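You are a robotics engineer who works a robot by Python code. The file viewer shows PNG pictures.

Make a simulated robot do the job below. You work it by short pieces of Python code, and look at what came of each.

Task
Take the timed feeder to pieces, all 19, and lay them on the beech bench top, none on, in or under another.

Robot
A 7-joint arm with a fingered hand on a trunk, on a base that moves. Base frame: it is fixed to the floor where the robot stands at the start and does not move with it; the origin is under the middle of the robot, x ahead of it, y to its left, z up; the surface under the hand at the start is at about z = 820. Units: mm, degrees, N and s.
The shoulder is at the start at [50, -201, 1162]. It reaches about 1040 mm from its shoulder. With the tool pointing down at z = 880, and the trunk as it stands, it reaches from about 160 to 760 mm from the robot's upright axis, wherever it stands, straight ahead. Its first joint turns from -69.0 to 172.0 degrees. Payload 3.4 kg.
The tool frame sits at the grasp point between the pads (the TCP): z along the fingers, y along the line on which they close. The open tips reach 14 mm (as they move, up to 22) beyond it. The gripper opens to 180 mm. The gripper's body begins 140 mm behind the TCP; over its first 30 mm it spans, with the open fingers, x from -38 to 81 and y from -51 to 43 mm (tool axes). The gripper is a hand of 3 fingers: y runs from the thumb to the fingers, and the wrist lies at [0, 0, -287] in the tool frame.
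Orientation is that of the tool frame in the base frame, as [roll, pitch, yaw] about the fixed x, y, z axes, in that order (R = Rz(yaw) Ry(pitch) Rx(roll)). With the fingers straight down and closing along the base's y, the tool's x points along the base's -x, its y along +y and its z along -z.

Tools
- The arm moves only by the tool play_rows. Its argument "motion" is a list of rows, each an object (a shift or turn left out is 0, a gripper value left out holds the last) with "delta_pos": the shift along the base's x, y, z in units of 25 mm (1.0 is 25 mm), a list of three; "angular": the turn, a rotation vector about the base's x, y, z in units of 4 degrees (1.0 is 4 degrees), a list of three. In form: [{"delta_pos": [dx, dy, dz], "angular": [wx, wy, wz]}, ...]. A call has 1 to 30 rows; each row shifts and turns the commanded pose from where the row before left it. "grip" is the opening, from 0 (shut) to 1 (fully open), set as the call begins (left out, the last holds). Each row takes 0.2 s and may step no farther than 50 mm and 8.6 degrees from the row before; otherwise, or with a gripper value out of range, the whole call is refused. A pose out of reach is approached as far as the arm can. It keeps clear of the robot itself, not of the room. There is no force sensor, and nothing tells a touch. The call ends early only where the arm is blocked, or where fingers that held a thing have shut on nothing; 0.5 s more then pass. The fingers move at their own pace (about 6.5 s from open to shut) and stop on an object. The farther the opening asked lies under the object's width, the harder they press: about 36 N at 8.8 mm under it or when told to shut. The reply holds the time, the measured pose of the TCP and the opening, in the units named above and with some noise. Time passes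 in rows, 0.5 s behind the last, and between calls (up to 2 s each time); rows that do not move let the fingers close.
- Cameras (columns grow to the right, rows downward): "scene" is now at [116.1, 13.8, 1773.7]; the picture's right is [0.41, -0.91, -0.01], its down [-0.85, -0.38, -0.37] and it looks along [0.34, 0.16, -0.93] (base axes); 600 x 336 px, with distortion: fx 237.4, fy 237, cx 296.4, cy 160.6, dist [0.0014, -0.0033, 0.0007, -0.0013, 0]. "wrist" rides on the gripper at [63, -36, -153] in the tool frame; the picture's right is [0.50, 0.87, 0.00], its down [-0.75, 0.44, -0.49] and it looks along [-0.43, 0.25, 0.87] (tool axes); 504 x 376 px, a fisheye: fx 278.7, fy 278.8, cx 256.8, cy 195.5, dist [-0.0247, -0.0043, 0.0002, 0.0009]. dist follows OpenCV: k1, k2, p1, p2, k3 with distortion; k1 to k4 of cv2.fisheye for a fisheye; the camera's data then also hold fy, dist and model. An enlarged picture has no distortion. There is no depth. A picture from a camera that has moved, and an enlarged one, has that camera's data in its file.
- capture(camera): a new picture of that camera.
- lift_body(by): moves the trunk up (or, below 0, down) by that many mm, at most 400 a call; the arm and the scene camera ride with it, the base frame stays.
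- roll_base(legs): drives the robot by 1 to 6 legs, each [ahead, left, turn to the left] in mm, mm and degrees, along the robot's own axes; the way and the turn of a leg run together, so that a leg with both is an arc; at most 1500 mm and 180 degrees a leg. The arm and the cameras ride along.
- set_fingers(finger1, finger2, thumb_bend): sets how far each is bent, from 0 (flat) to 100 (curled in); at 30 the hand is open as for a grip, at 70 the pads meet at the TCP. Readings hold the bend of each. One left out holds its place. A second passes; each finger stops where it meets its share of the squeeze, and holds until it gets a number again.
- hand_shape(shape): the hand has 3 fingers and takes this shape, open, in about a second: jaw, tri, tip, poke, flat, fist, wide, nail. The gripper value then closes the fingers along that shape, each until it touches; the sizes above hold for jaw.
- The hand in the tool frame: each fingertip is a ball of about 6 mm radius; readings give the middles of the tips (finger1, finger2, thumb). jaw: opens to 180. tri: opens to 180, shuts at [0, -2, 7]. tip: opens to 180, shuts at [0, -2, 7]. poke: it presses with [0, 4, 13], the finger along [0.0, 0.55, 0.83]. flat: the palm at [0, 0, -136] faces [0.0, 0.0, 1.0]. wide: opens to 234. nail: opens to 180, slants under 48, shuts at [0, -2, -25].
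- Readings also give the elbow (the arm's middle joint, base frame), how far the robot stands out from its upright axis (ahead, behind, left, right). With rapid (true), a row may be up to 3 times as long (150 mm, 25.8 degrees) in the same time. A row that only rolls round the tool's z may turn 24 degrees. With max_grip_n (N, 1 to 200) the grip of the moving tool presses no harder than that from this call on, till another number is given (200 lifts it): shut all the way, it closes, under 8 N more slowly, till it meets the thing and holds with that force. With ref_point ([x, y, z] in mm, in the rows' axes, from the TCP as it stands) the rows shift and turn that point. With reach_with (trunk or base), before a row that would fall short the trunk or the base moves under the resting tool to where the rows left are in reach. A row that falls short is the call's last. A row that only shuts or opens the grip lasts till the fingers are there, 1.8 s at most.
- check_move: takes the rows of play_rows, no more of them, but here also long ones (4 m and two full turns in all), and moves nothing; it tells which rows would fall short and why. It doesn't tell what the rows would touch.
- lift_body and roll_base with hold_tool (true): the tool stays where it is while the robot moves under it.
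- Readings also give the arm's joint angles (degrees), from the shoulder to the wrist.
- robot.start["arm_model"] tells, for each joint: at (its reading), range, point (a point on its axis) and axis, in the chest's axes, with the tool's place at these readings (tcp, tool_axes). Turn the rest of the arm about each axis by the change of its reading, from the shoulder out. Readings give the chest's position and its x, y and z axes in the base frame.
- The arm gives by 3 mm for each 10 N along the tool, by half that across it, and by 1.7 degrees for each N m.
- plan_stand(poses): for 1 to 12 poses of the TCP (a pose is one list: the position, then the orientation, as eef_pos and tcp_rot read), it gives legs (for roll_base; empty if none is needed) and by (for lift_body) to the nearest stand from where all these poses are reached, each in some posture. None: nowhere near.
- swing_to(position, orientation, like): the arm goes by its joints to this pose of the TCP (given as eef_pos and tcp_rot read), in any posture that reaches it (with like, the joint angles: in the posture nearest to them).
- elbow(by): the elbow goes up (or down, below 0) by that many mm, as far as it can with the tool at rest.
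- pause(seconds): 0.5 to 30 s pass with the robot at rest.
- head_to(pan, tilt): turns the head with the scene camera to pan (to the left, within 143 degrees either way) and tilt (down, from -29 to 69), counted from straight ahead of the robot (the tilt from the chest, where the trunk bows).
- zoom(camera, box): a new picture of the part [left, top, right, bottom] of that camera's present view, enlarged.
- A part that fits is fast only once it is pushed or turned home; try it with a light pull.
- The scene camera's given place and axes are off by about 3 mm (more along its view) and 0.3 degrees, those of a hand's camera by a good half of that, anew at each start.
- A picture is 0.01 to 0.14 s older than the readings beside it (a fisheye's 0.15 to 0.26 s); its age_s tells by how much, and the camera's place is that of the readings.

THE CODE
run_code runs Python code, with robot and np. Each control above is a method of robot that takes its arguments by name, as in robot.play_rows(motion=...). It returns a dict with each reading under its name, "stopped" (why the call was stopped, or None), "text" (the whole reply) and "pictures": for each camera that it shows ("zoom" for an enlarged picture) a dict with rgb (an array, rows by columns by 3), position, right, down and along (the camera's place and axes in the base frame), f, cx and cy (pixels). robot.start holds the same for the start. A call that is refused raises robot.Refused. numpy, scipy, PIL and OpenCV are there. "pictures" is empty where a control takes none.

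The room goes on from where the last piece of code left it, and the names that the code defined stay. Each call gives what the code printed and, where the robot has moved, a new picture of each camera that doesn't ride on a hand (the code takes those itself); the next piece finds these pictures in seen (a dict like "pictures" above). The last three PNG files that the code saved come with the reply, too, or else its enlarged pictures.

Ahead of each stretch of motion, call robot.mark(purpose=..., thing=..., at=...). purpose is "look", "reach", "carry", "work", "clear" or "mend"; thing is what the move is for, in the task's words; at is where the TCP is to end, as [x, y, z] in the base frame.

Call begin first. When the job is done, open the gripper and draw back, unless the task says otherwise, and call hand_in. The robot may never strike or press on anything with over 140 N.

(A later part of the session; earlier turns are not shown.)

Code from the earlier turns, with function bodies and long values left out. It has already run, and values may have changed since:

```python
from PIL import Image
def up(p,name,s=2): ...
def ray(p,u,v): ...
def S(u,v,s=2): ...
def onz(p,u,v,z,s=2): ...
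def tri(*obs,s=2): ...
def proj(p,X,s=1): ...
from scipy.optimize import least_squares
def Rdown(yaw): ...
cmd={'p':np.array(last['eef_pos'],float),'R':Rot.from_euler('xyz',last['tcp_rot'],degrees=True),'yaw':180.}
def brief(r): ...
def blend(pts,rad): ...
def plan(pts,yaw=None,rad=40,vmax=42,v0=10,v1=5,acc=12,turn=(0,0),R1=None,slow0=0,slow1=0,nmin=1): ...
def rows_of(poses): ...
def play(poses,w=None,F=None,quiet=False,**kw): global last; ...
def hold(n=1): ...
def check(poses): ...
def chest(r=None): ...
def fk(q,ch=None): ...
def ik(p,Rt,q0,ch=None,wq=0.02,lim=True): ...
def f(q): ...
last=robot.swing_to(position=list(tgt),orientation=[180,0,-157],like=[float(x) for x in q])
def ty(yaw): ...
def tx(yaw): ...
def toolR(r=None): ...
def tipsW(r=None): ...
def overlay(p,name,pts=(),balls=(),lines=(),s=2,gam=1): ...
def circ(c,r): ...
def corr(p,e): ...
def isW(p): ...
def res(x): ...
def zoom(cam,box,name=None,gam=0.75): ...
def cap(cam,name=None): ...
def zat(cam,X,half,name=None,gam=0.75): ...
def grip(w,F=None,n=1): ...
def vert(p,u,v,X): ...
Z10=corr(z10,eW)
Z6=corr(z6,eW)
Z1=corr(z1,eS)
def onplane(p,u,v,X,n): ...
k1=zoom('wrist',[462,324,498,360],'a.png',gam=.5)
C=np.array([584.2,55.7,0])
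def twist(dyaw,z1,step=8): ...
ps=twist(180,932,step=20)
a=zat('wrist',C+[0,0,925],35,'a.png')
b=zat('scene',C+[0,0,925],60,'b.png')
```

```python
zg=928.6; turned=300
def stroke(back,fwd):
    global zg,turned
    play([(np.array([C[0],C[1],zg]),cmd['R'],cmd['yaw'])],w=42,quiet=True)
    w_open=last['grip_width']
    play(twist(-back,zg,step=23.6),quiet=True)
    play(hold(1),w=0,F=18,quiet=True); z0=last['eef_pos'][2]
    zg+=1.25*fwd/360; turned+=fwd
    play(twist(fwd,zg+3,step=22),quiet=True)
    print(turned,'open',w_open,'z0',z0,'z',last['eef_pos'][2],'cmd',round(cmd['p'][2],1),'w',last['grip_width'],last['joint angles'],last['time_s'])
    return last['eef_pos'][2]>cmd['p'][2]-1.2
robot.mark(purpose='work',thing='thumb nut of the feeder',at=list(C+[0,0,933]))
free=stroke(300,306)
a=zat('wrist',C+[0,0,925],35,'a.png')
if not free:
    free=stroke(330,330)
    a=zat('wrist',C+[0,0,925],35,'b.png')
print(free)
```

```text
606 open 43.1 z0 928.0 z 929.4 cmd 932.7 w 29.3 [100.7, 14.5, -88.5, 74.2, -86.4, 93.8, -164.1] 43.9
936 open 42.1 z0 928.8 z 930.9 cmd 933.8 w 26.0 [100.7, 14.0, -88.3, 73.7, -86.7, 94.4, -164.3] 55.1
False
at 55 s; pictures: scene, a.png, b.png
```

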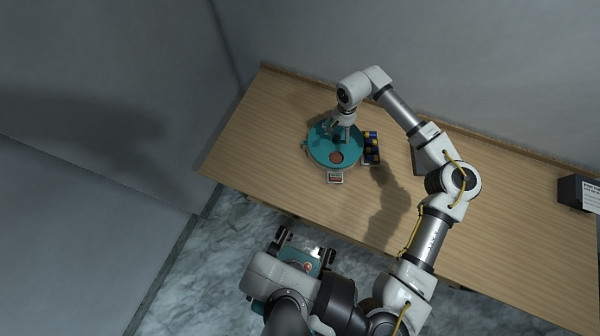

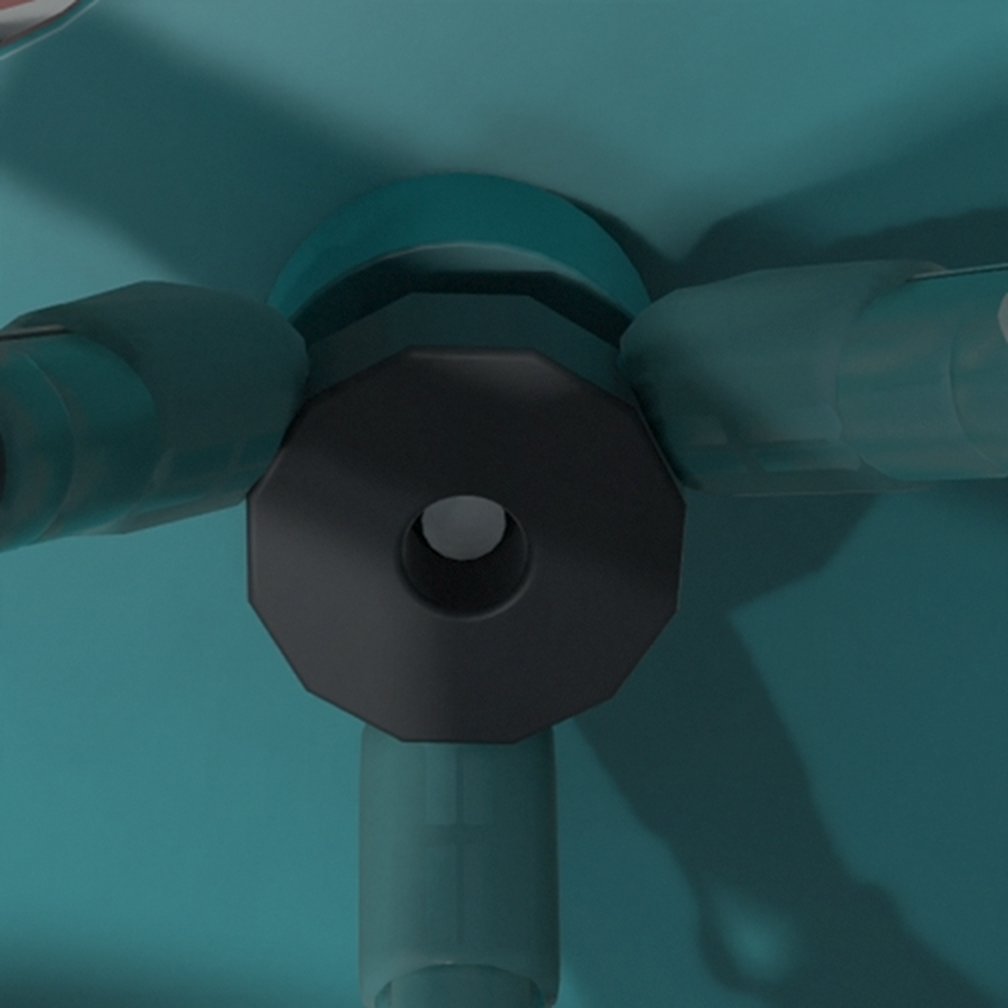

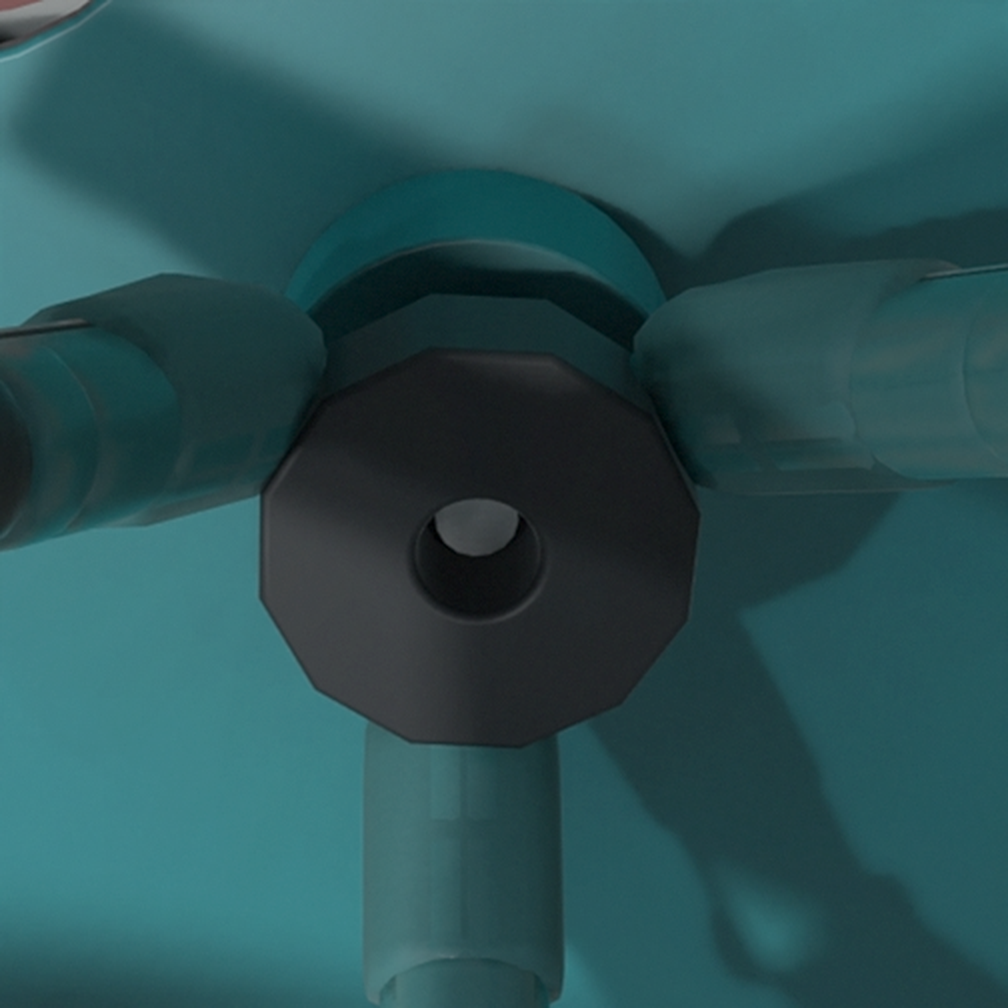

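```python
ims=[]
for i in range(3):
    free=stroke(330,330)
    a=zat('wrist',C+[0,0,zg-3],35); ims.append(a['rgb'])
    if free: break
print(free)
Image.fromarray((255*(np.hstack(ims)/255.)**.7).astype(np.uint8)).save('a.png')
```

```text
1266 open 42.7 z0 929.2 z 935.7 cmd 935.0 w 28.2 [100.7, 14.4, -87.9, 73.8, -86.5, 94.4, -164.6] 65.7
True
at 66 s; pictures: scene, a.png
```

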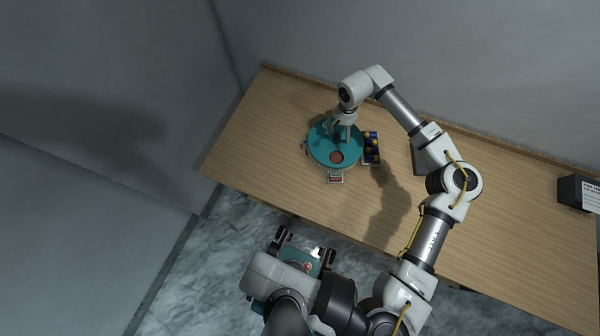

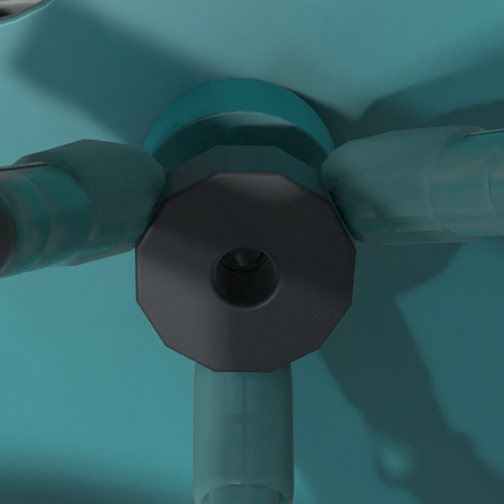

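```python
d=np.array([400,175,0.])
robot.mark(purpose='carry',thing='thumb nut of the feeder',at=list(d+[0,0,838.5]))
ps=plan([C+[0,0,975],d+[0,0,965],d+[0,0,842]],yaw=390,rad=[22,50],turn=(25,20),v0=6,slow0=14,slow1=4,v1=5); print(len(ps)); check(ps); play(ps)
a=cap('wrist','a.png'); b=zat('scene',d+[0,0,830],45,'b.png'); c=zat('scene',C+[0,0,915],45,'c.png')
```

```text
19
every row is in reach
fingertips at the last pose, as now bent (base frame): [[419.0, 174.0, 836.0], [391.0, 159.0, 837.0], [390.0, 191.0, 836.0]]
t 70.0 pos [400.4, 175.1, 843.3] rot [-179.7, 0.1, 30.1] w 27.9 bend [64.0, 65.0, 64.0] stop None
   tips [[17.3, 9.3, 7.0], [-15.9, 9.4, 6.2], [0.4, -19.2, 8.1]] q [98.9, 1.2, -97.9, 92.2, -87.1, 82.1, -29.6] elb [436.0, -174.4, 1176.6]
at 70 s; pictures: scene, a.png, b.png, c.png
```

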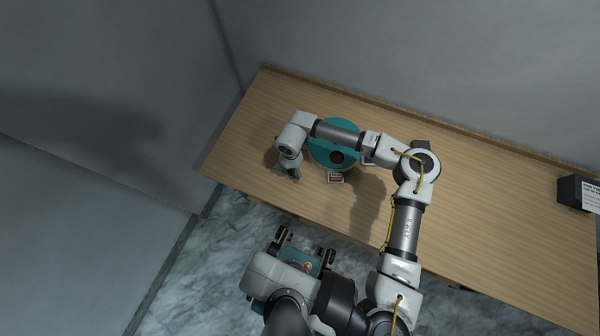

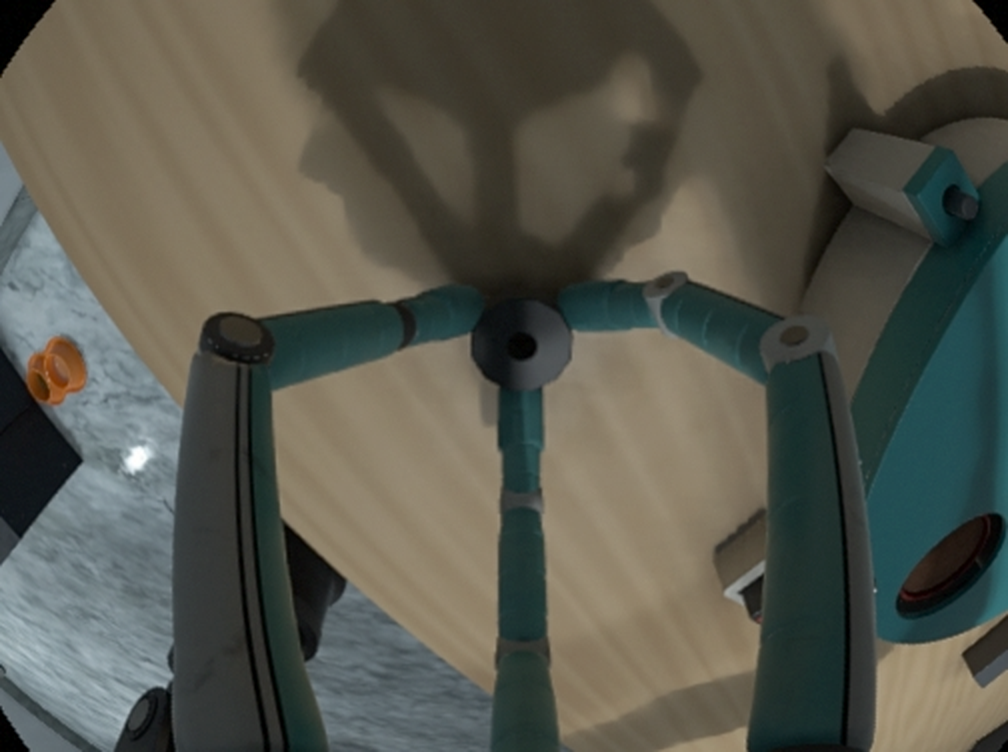

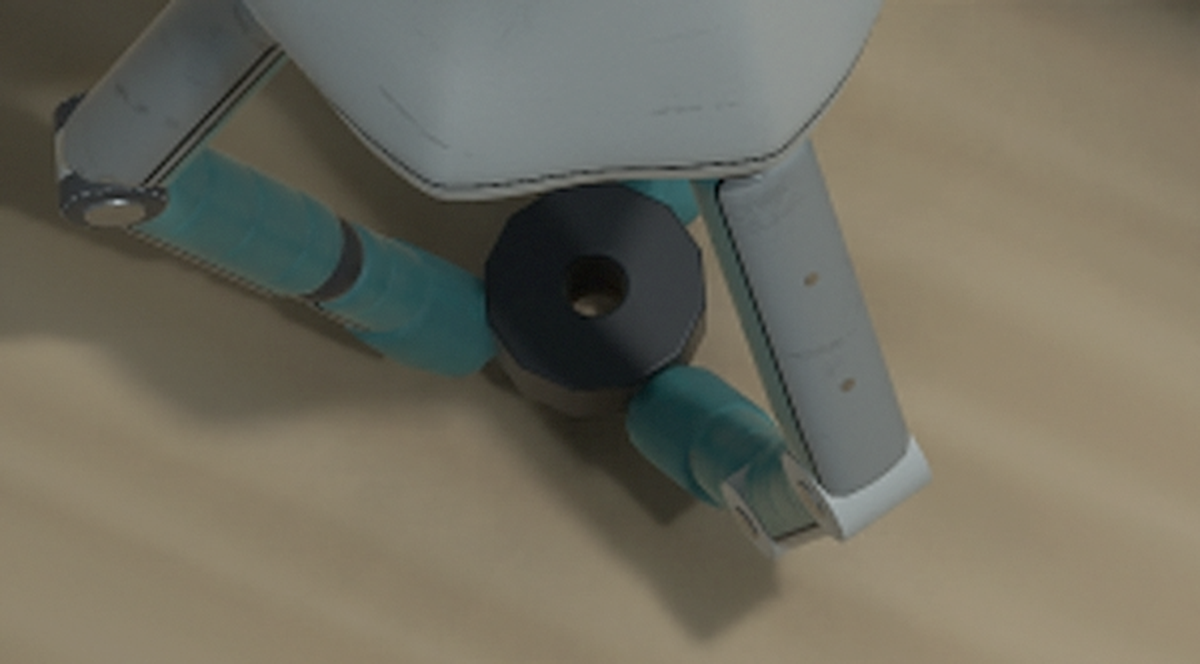

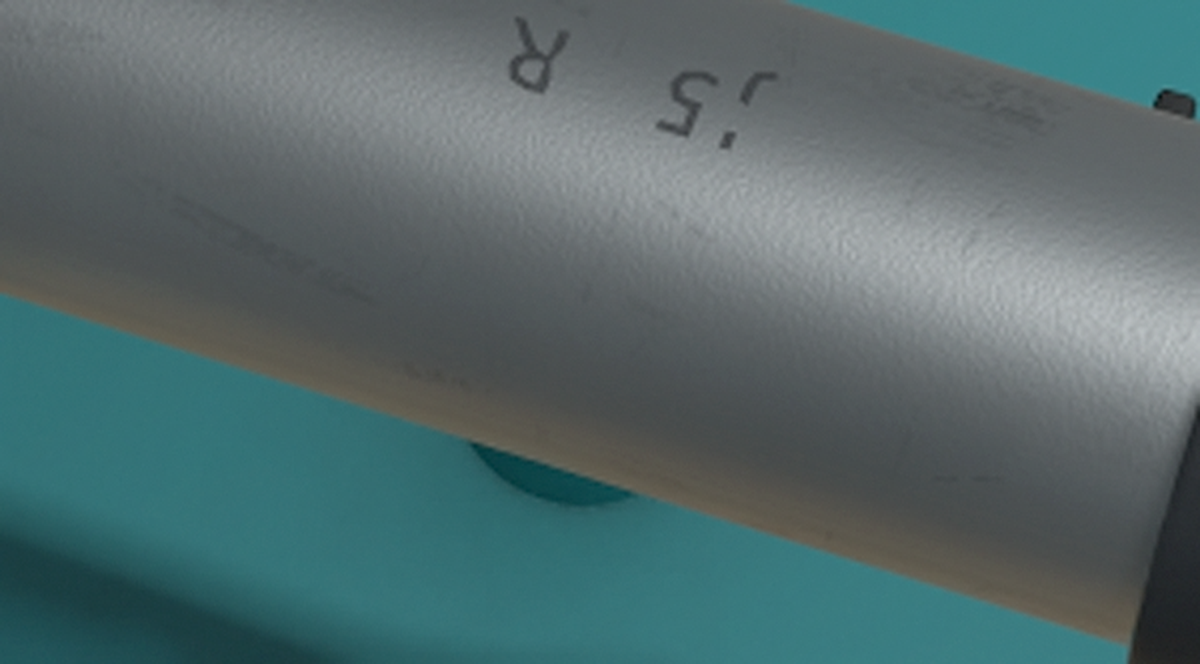

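```python
k4=zoom('wrist',[400,45,504,149],'c.png')
play(plan([d+[0,0,837.3]],vmax=3,v0=3,v1=3))
robot.mark(purpose='clear',thing='thumb nut of the feeder',at=list(d+[0,0,870]))
play(hold(1),w=48)
robot.mark(purpose='reach',thing='lid of the feeder',at=list(C+[0,0,907]))
ps=plan([d+[0,0,975],C+[0,0,975],C+[0,0,935]],yaw=323,rad=[50,30],turn=(30,10),slow0=12); print(len(ps)); check(ps); play(ps)
a=zat('wrist',C+[0,0,910],45,'a.png'); b=zat('scene',[500,100,860],110,'b.png')
overlay(a,'a.png',lines=[circ(C+[0,0,909],16),circ(C+[0,0,891],16)],gam=.7)
```

```text
t 71.1 pos [399.6, 174.6, 837.4] rot [-179.7, 0.1, 30.2] w 27.9 bend [64.0, 65.0, 64.0] stop None
   tips [[17.3, 9.3, 7.0], [-15.9, 9.4, 6.2], [-0.2, -20.7, 6.6]] q [98.5, 1.1, -98.2, 92.1, -87.5, 81.7, -29.6] elb [435.7, -176.9, 1176.0]
t 72.3 pos [399.7, 174.8, 837.5] rot [-179.7, 0.1, 30.2] w 48.4 bend [60.0, 60.0, 59.0] stop None
   tips [[26.3, 15.0, 7.1], [-25.8, 15.1, 7.0], [0.8, -29.6, 6.5]] q [98.5, 1.0, -98.2, 92.0, -87.5, 81.7, -29.6] elb [435.7, -176.9, 1176.0]
13
every row is in reach
fingertips at the last pose, as now bent (base frame): [[596.0, 28.0, 929.0], [554.0, 59.0, 929.0], [602.0, 79.0, 929.0]]
t 76.1 pos [584.7, 57.0, 934.9] rot [-179.9, 0.0, -36.9] w 48.3 bend [60.0, 60.0, 59.0] stop None
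   tips [[26.3, 15.0, 7.1], [-25.8, 15.1, 7.0], [0.8, -29.6, 6.5]] q [106.1, 14.1, -96.5, 73.5, -79.5, 89.0, 5.7] elb [424.9, -263.4, 1228.6]
at 76 s; pictures: scene, c.png, b.png, a.png
```

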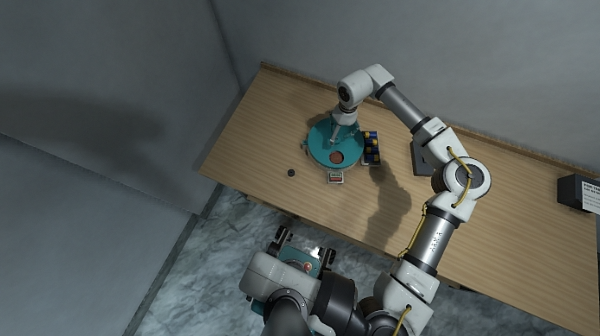

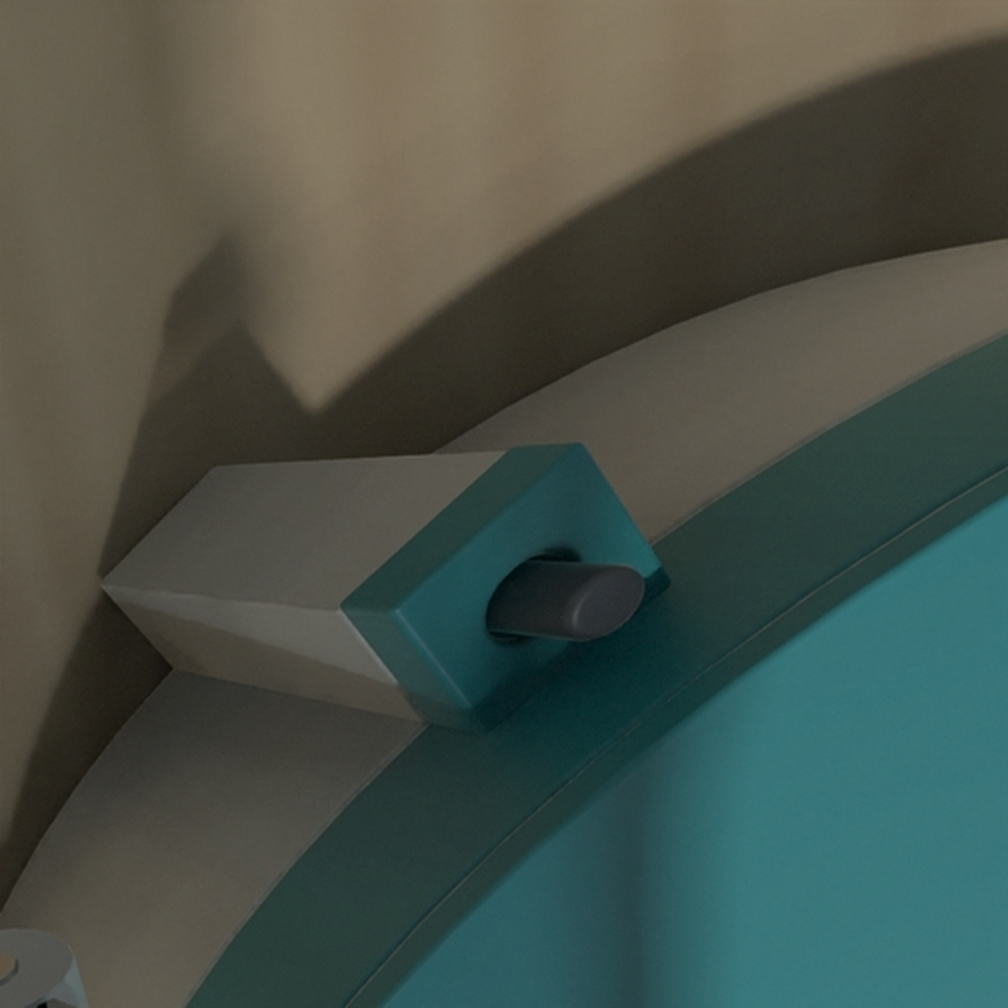

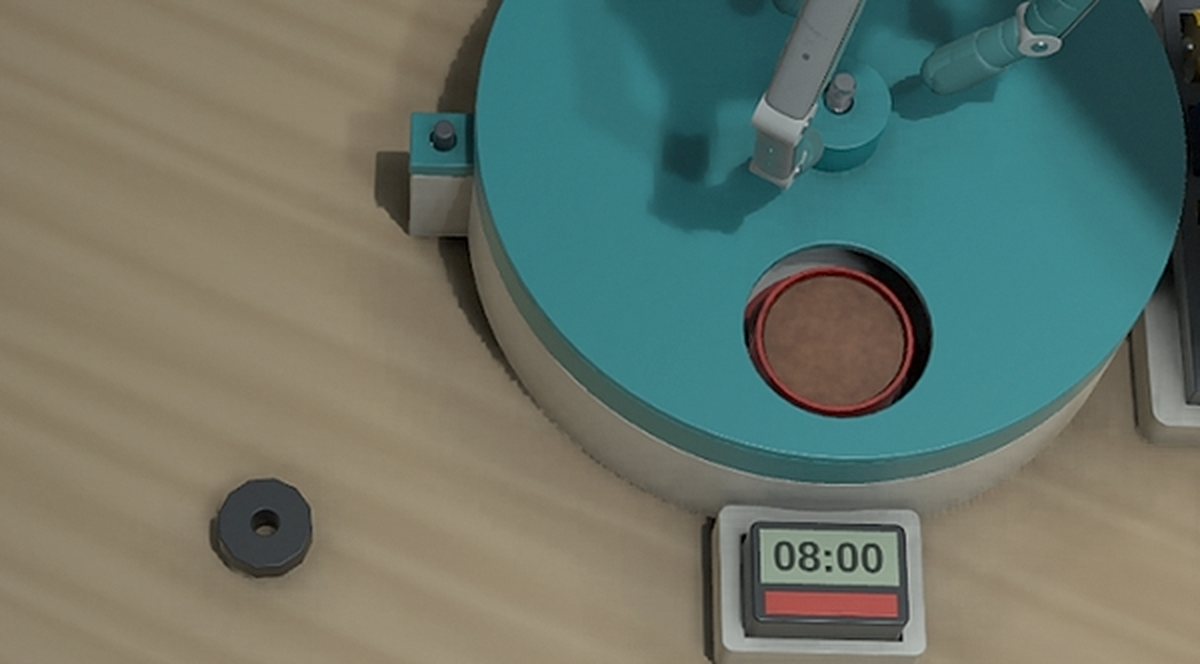

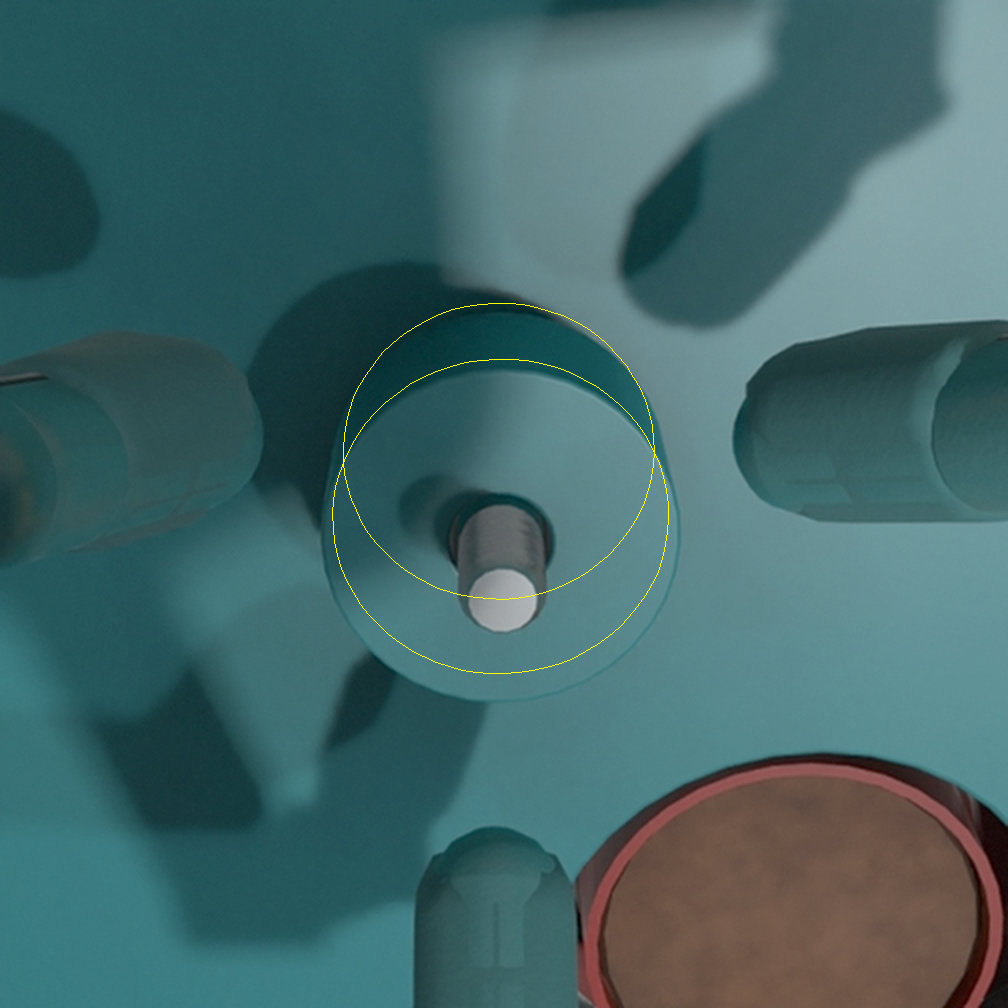

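```python
C=np.array([583.3,55.5,0])
play(plan([C+[0,0,907.5]]))
grip(0,F=30)
robot.mark(purpose='carry',thing='lid of the feeder',at=[600,-560,860])
play(plan([C+[0,0,985]],v0=5,slow0=20,vmax=12,v1=10))
a=cap('wrist','a.png'); b=zat('scene',C+[0,0,920],170,'b.png')
```

```text
t 77.1 pos [584.0, 55.7, 910.0] rot [-179.9, 0.0, -36.9] w 48.3 bend [60.0, 60.0, 59.0] stop None
   tips [[26.3, 15.0, 7.1], [-25.8, 15.1, 7.0], [0.8, -29.6, 6.5]] q [104.2, 14.3, -97.4, 74.4, -81.0, 87.1, 6.3] elb [426.0, -265.8, 1214.3]
t 79.0 pos [583.0, 55.0, 908.2] rot [180.0, 0.0, -36.9] w 31.0 bend [64.0, 64.0, 63.0] stop None
   tips [[17.9, 10.3, 7.2], [-16.9, 10.2, 5.5], [1.0, -18.1, 6.5]] q [104.1, 14.2, -97.5, 74.3, -81.0, 87.1, 6.3] elb [426.0, -265.8, 1214.3]
t 81.5 pos [582.2, 56.1, 987.5] rot [-179.9, 0.1, -36.9] w 31.2 bend [64.0, 64.0, 64.0] stop None
   tips [[18.6, 10.7, 6.5], [-17.9, 10.7, 6.2], [0.6, -17.1, 5.5]] q [109.6, 13.8, -94.1, 72.4, -77.3, 93.3, 5.4] elb [420.0, -262.9, 1253.9]
at 81 s; pictures: scene, a.png, b.png
```

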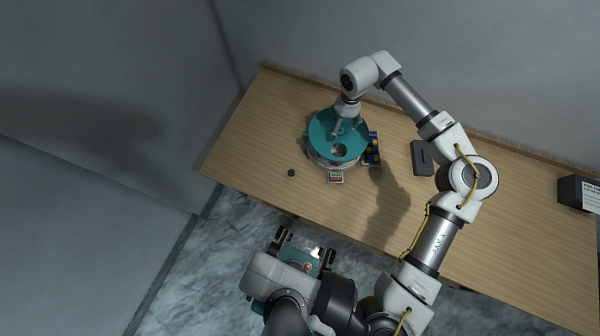

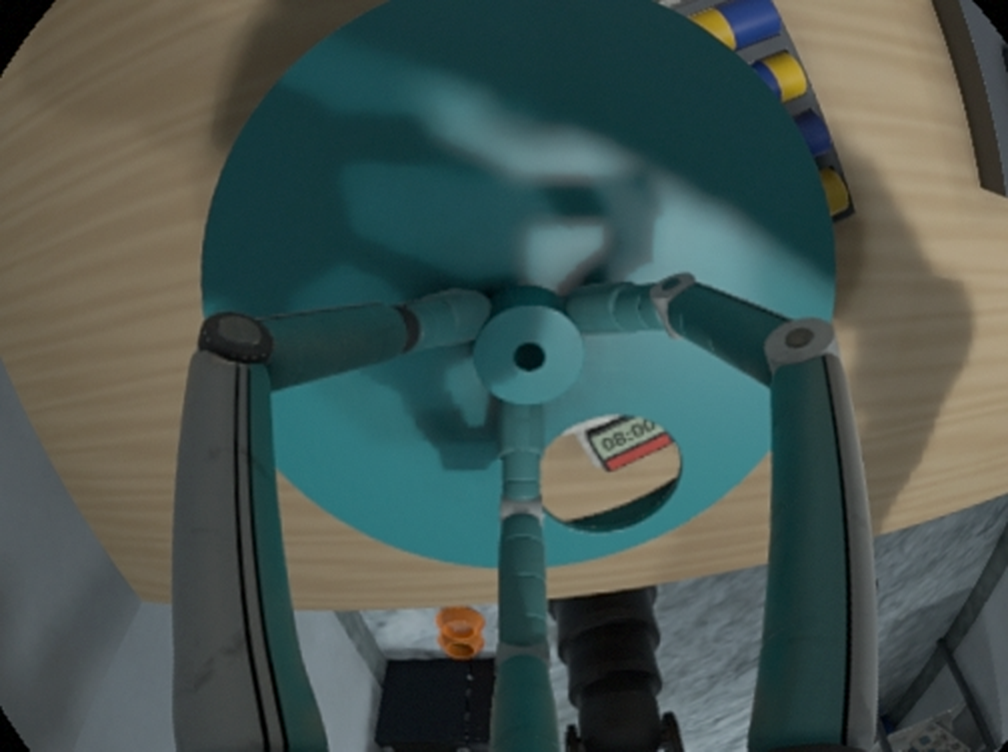

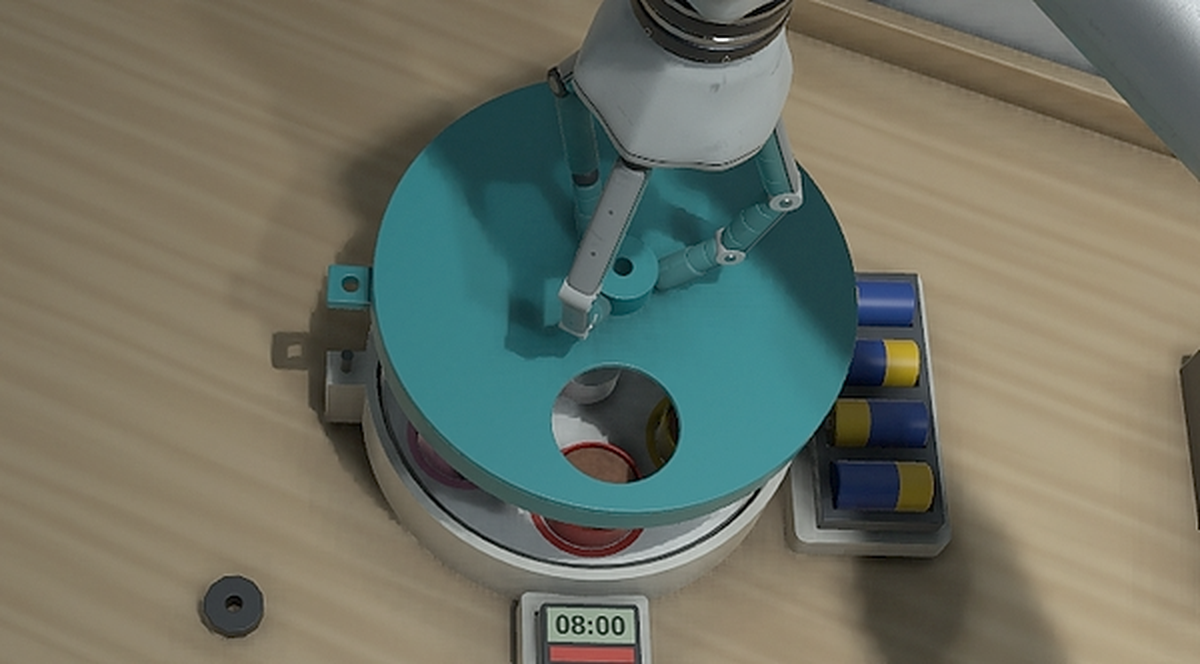

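```python
X=onz(k4,103,583,820); print(X,vert(k4,342,608,X),vert(k4,397,610,X), tri((k4,342,608),(Z1,153,352)),tri((k4,103,583),(Z1,153,410)))
d=np.array([600,-580,0.])
robot.mark(purpose='carry',thing='lid of the feeder',at=list(d+[0,0,860]))
ps=plan([d+[0,0,985],d+[0,0,860]],yaw=270,rad=70,vmax=36,acc=8,turn=(0,60),slow1=8,v1=4); print(len(ps)); check(ps); play(ps)
a=cap('wrist'); b=zat('scene',C+[0,0,860],125,'b.png'); c=zat('scene',d+[0,0,840],130,'c.png')
```

```text
[520.1 175.6 820. ] [520.1 175.7 867.2] [520.3 176.  874.6] (array([520.4, 177.3, 870.4]), [2.1, 2.1]) (array([520.2, 176.7, 823.2]), [1.5, 1.5])
25
every row is in reach
fingertips at the last pose, as now bent (base frame): [[588.0, -599.0, 854.0], [588.0, -563.0, 855.0], [616.0, -581.0, 856.0]]
t 87.1 pos [598.7, -580.6, 860.8] rot [-180.0, -0.1, -90.0] w 30.5 bend [64.0, 64.0, 64.0] stop None
   tips [[16.5, 11.7, 6.4], [-17.9, 10.7, 6.2], [0.0, -17.4, 6.7]] q [100.2, 65.0, -99.6, 54.1, -85.8, 86.3, -11.2] elb [239.0, -538.4, 1168.8]
at 87 s; pictures: scene, b.png, c.png
```

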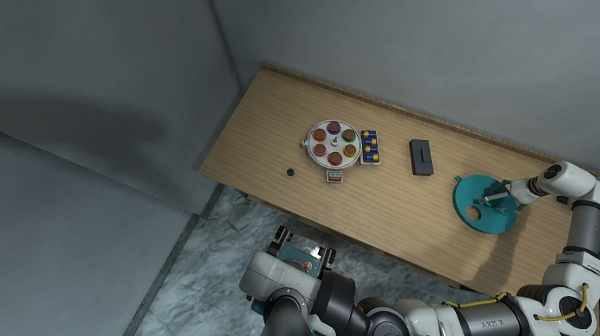

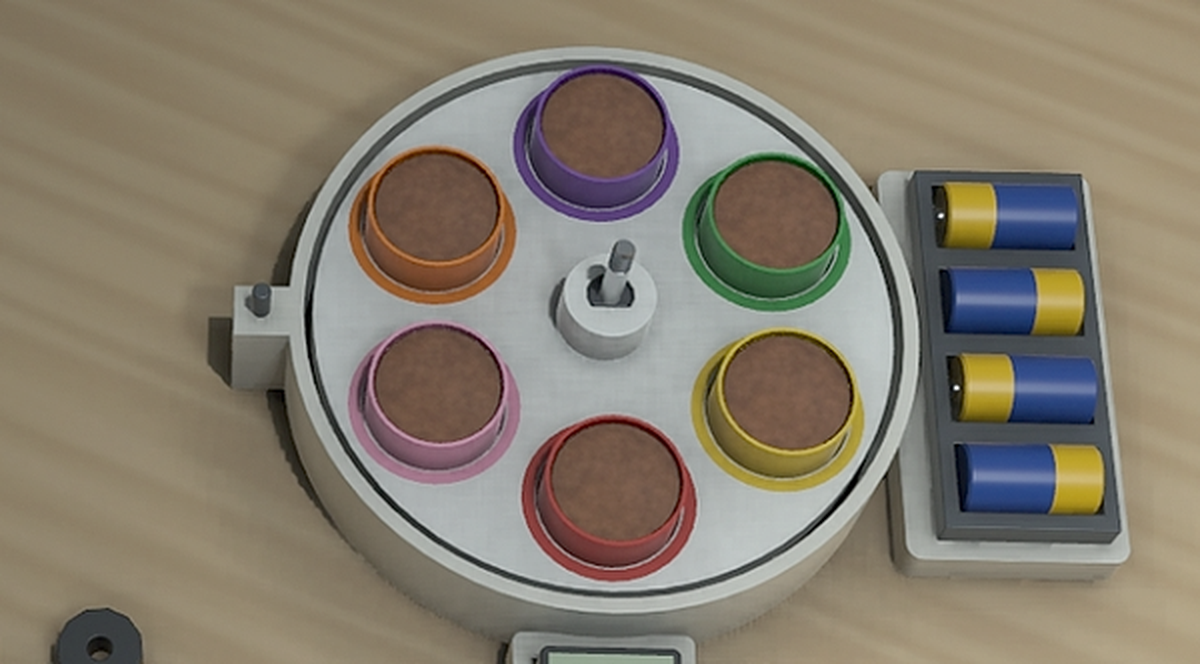

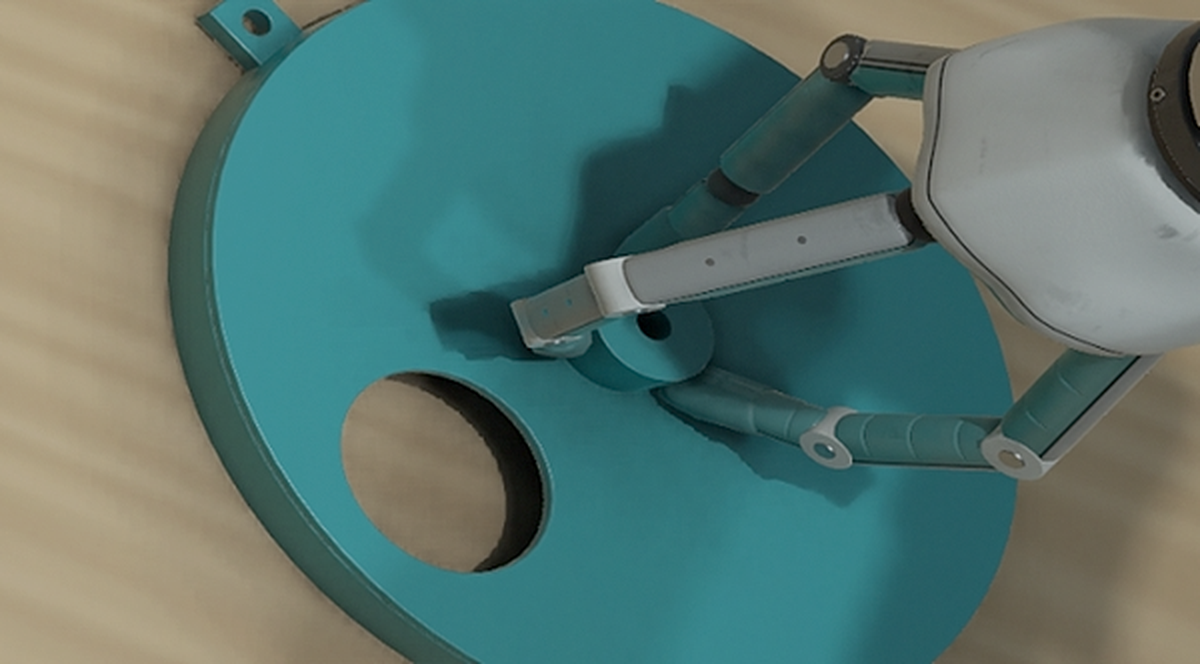

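```python
sb=b
cupuv=dict(purple=(602,123),green=(777,211),yellow=(787,390),red=(617,479),pink=(439,384),orange=(437,204))
ringuv=dict(purple=(596,147),green=(767,235),yellow=(778,411),red=(609,499),pink=(434,404),orange=(432,228))
def fitz(uv):
    f=lambda z:np.mean([onz(sb,*v,z[0]) for v in uv.values()],0)[:2]-C[:2]
    s=least_squares(f,[870.]); return s.x[0],s.fun
zt,e=fitz(cupuv); zr,e2=fitz(ringuv); print(zt,e,zr,e2)
cups={k:onz(sb,*v,zt) for k,v in cupuv.items()}
for k,v in cups.items(): print(k,v,np.hypot(*(v-C)[:2]).round(1),np.degrees(np.arctan2(*(v-C)[1::-1])).round(1))
overlay(sb,'a.png',lines=[circ(v,25) for v in cups.values()]+[circ(C+[0,0,884],17),circ(C+[0,0,867],116)])
z=zat('scene',C+[0,0,890],35,'b.png')
wz=zat('wrist',C+[0,0,860],150,'c.png')
```

```text
890.3347273537571 [-0.1  0.6] 872.0870844106483 [-0.1  0.7]
purple [649.2  84.3 890.3] 71.9 23.6
green [640.7  12.6 890.3] 71.7 -36.8
yellow [574.  -14.8 890.3] 70.9 -97.5
red [517.1  28.2 890.3] 71.6 -157.6
pink [525.7  99.2 890.3] 72.4 142.8
orange [592.7 127.4 890.3] 72.5 82.5
at 87 s; pictures: a.png, b.png, c.png
```

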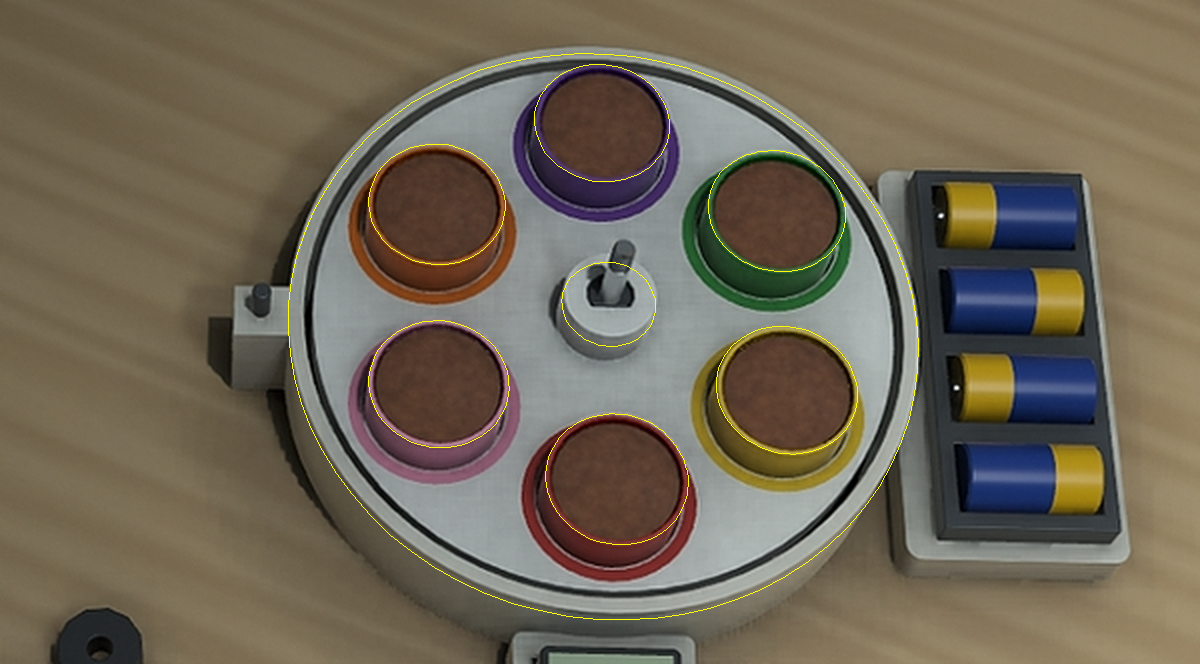

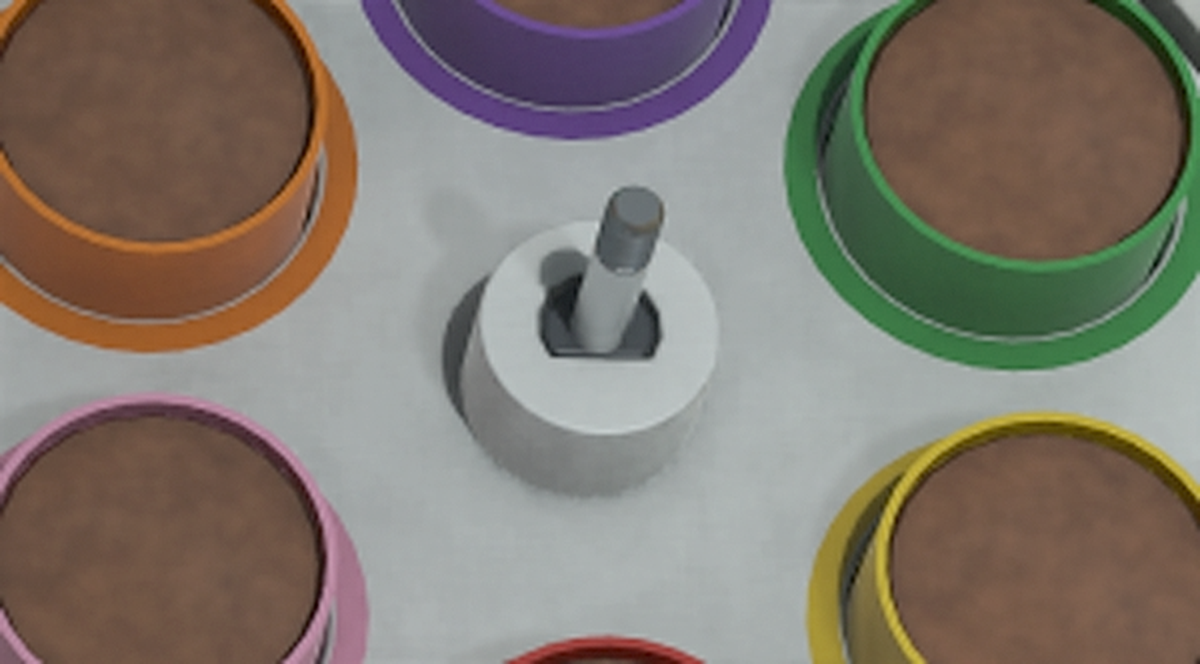

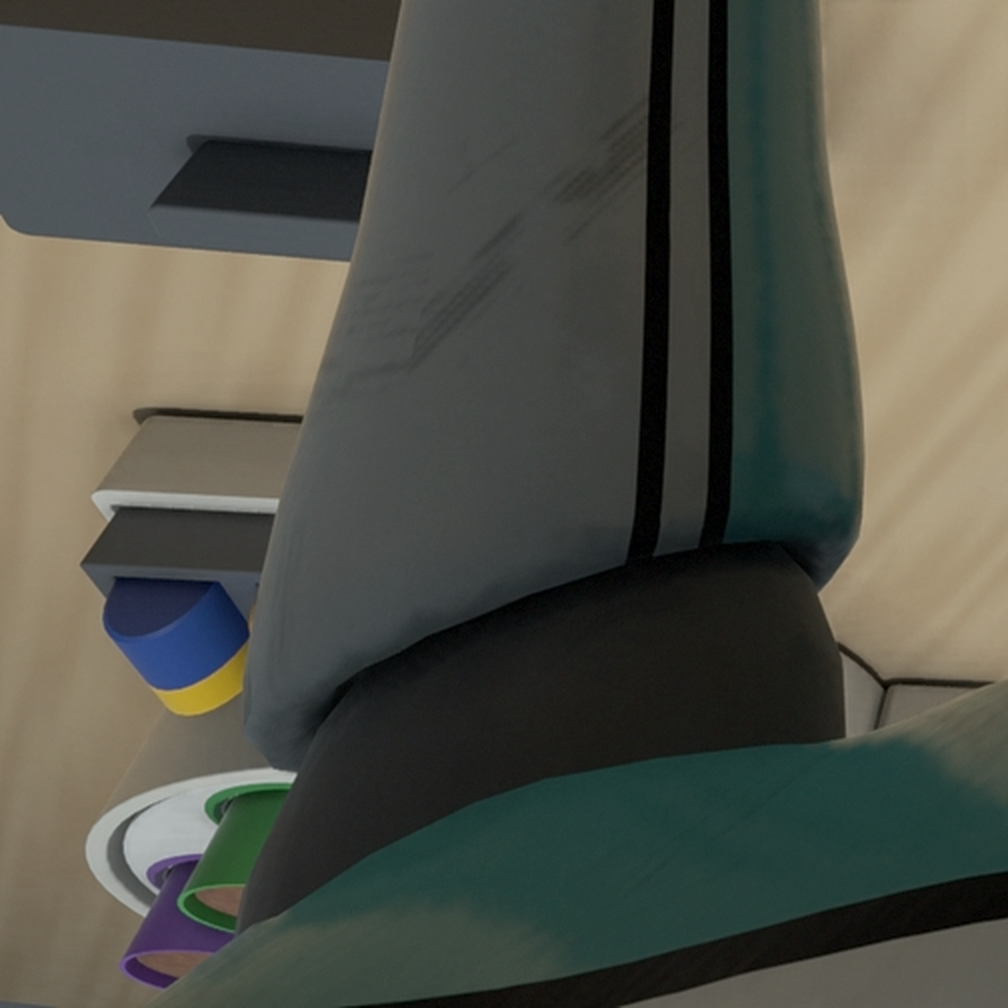

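```python
cups={k:np.array([v[0],v[1]-0.6,0]) for k,v in cups.items()}
robot.mark(purpose='clear',thing='lid of the feeder',at=list(d+[0,0,900]))
play(hold(1),w=48,quiet=True)
g=cups['yellow']
robot.mark(purpose='reach',thing='yellow bowl of the feeder',at=list(g+[0,0,884]))
ps=plan([d+[0,0,955],g+[0,0,960],g+[0,0,915]],yaw=263,rad=[60,35],turn=(30,10),slow0=12,vmax=48); print(len(ps)); check(ps); play(ps,w=63)
a=zat('wrist',g+[0,0,880],60); b=zat('scene',g+[0,0,880],60,'b.png')
overlay(a,'a.png',lines=[circ(g+[0,0,886.5],24),circ(g+[0,0,868],31)],gam=.7)
```

```text
18
every row is in reach
fingertips at the last pose, as now bent (base frame): [[555.0, -40.0, 909.0], [561.0, 11.0, 909.0], [602.0, -20.0, 909.0]]
t 92.7 pos [573.4, -16.5, 917.1] rot [-180.0, -0.2, -97.2] w 63.4 bend [56.0, 56.0, 56.0] stop None
   tips [[32.6, 18.0, 7.0], [-33.2, 18.7, 7.3], [-0.8, -36.4, 7.4]] q [106.8, 24.3, -99.5, 83.2, -79.8, 86.4, 64.8] elb [409.8, -330.9, 1223.9]
at 93 s; pictures: scene, b.png, a.png
```

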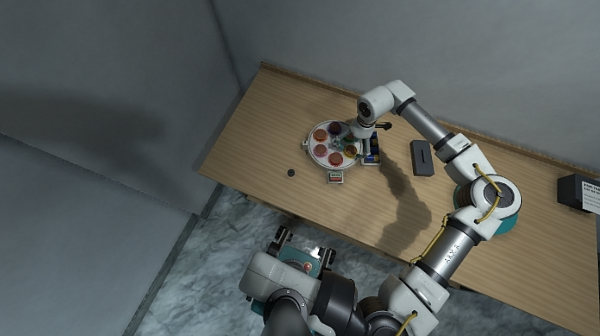

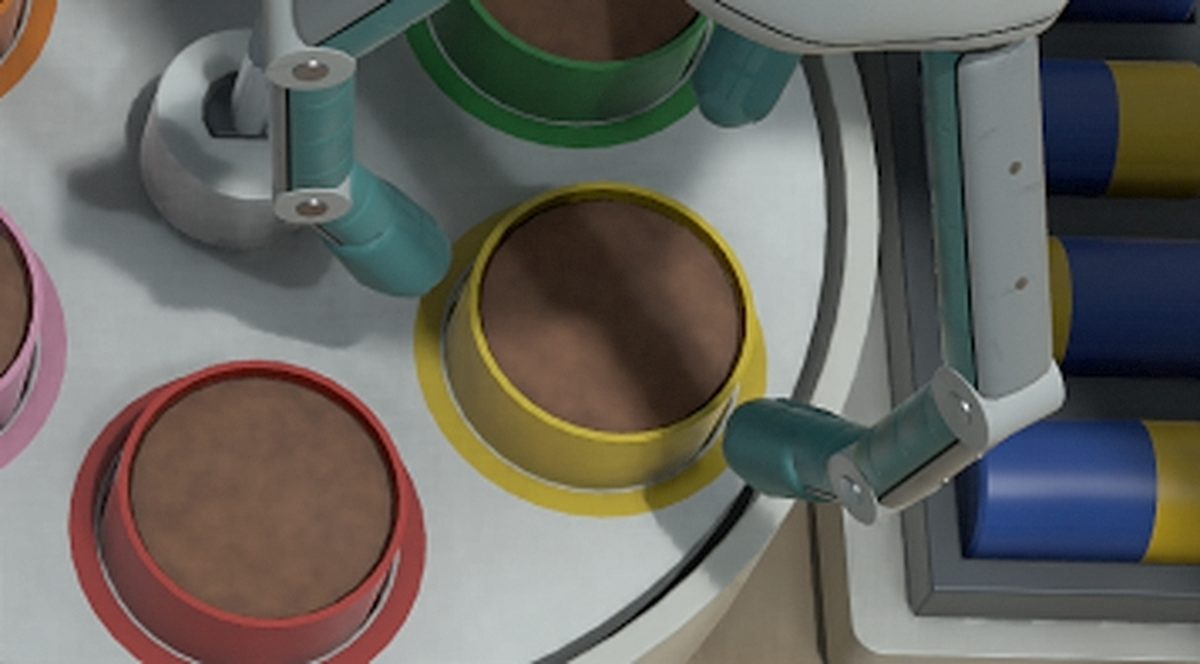

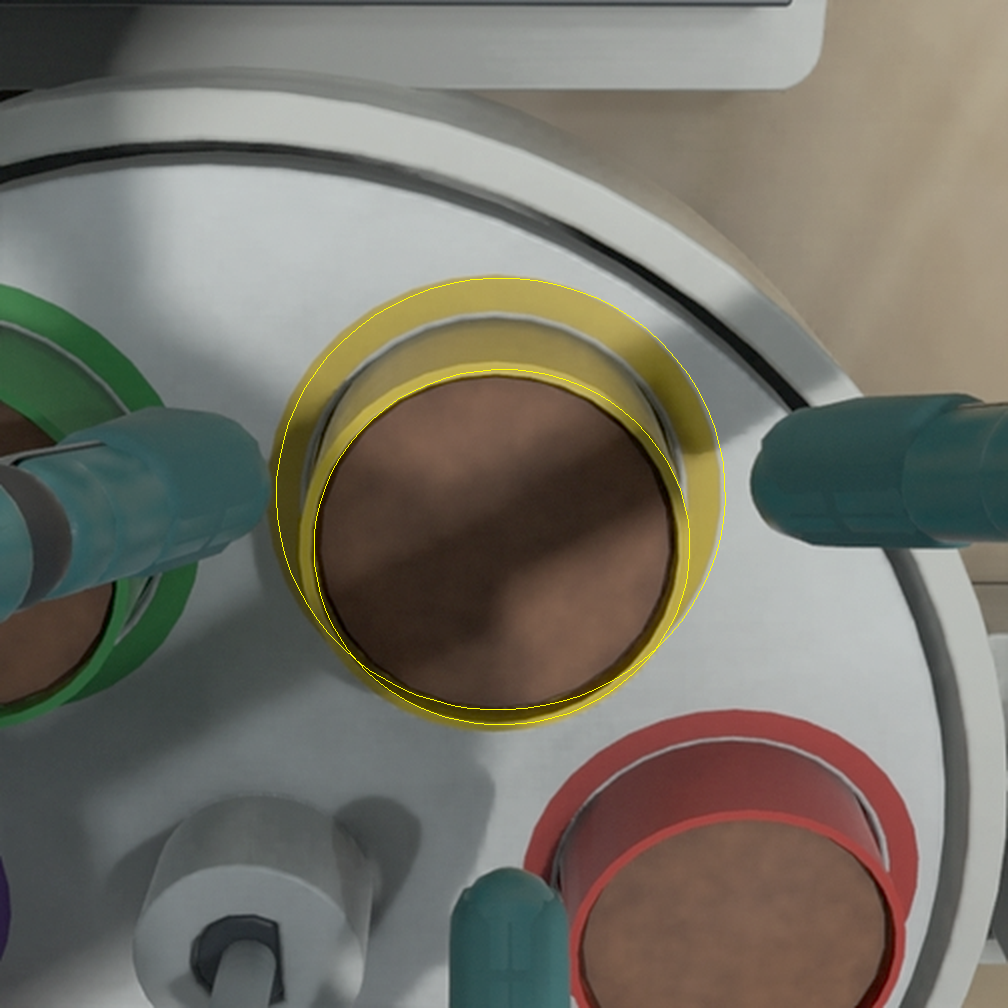

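```python
g=g+[0.5,0,0]
play(plan([g+[0,0,884.5]]),quiet=True)
grip(0,F=15)
robot.mark(purpose='carry',thing='yellow bowl of the feeder',at=[500,-215,850])
play(plan([g+[0,0,945]],v0=6,slow0=15,vmax=18,v1=12))
a=zat('wrist',g+[0,0,930],60,'a.png'); b=zat('scene',g+[0,0,910],60,'b.png')
```

```text
t 95.5 pos [573.9, -17.0, 886.1] rot [-180.0, -0.2, -97.2] w 45.5 bend [61.0, 60.0, 60.0] stop None
   tips [[23.8, 13.9, 6.5], [-24.7, 16.5, 7.5], [-0.8, -27.3, 6.1]] q [104.3, 24.3, -100.6, 83.5, -81.8, 84.1, 65.1] elb [411.7, -329.6, 1209.1]
t 97.2 pos [573.1, -16.1, 946.0] rot [-180.0, -0.1, -97.2] w 45.3 bend [61.0, 60.0, 60.0] stop None
   tips [[23.8, 13.9, 6.5], [-24.7, 16.5, 7.5], [-0.8, -27.3, 6.1]] q [108.5, 24.3, -97.9, 82.8, -78.6, 89.1, 64.6] elb [404.6, -332.7, 1236.3]
at 97 s; pictures: scene, a.png, b.png
```

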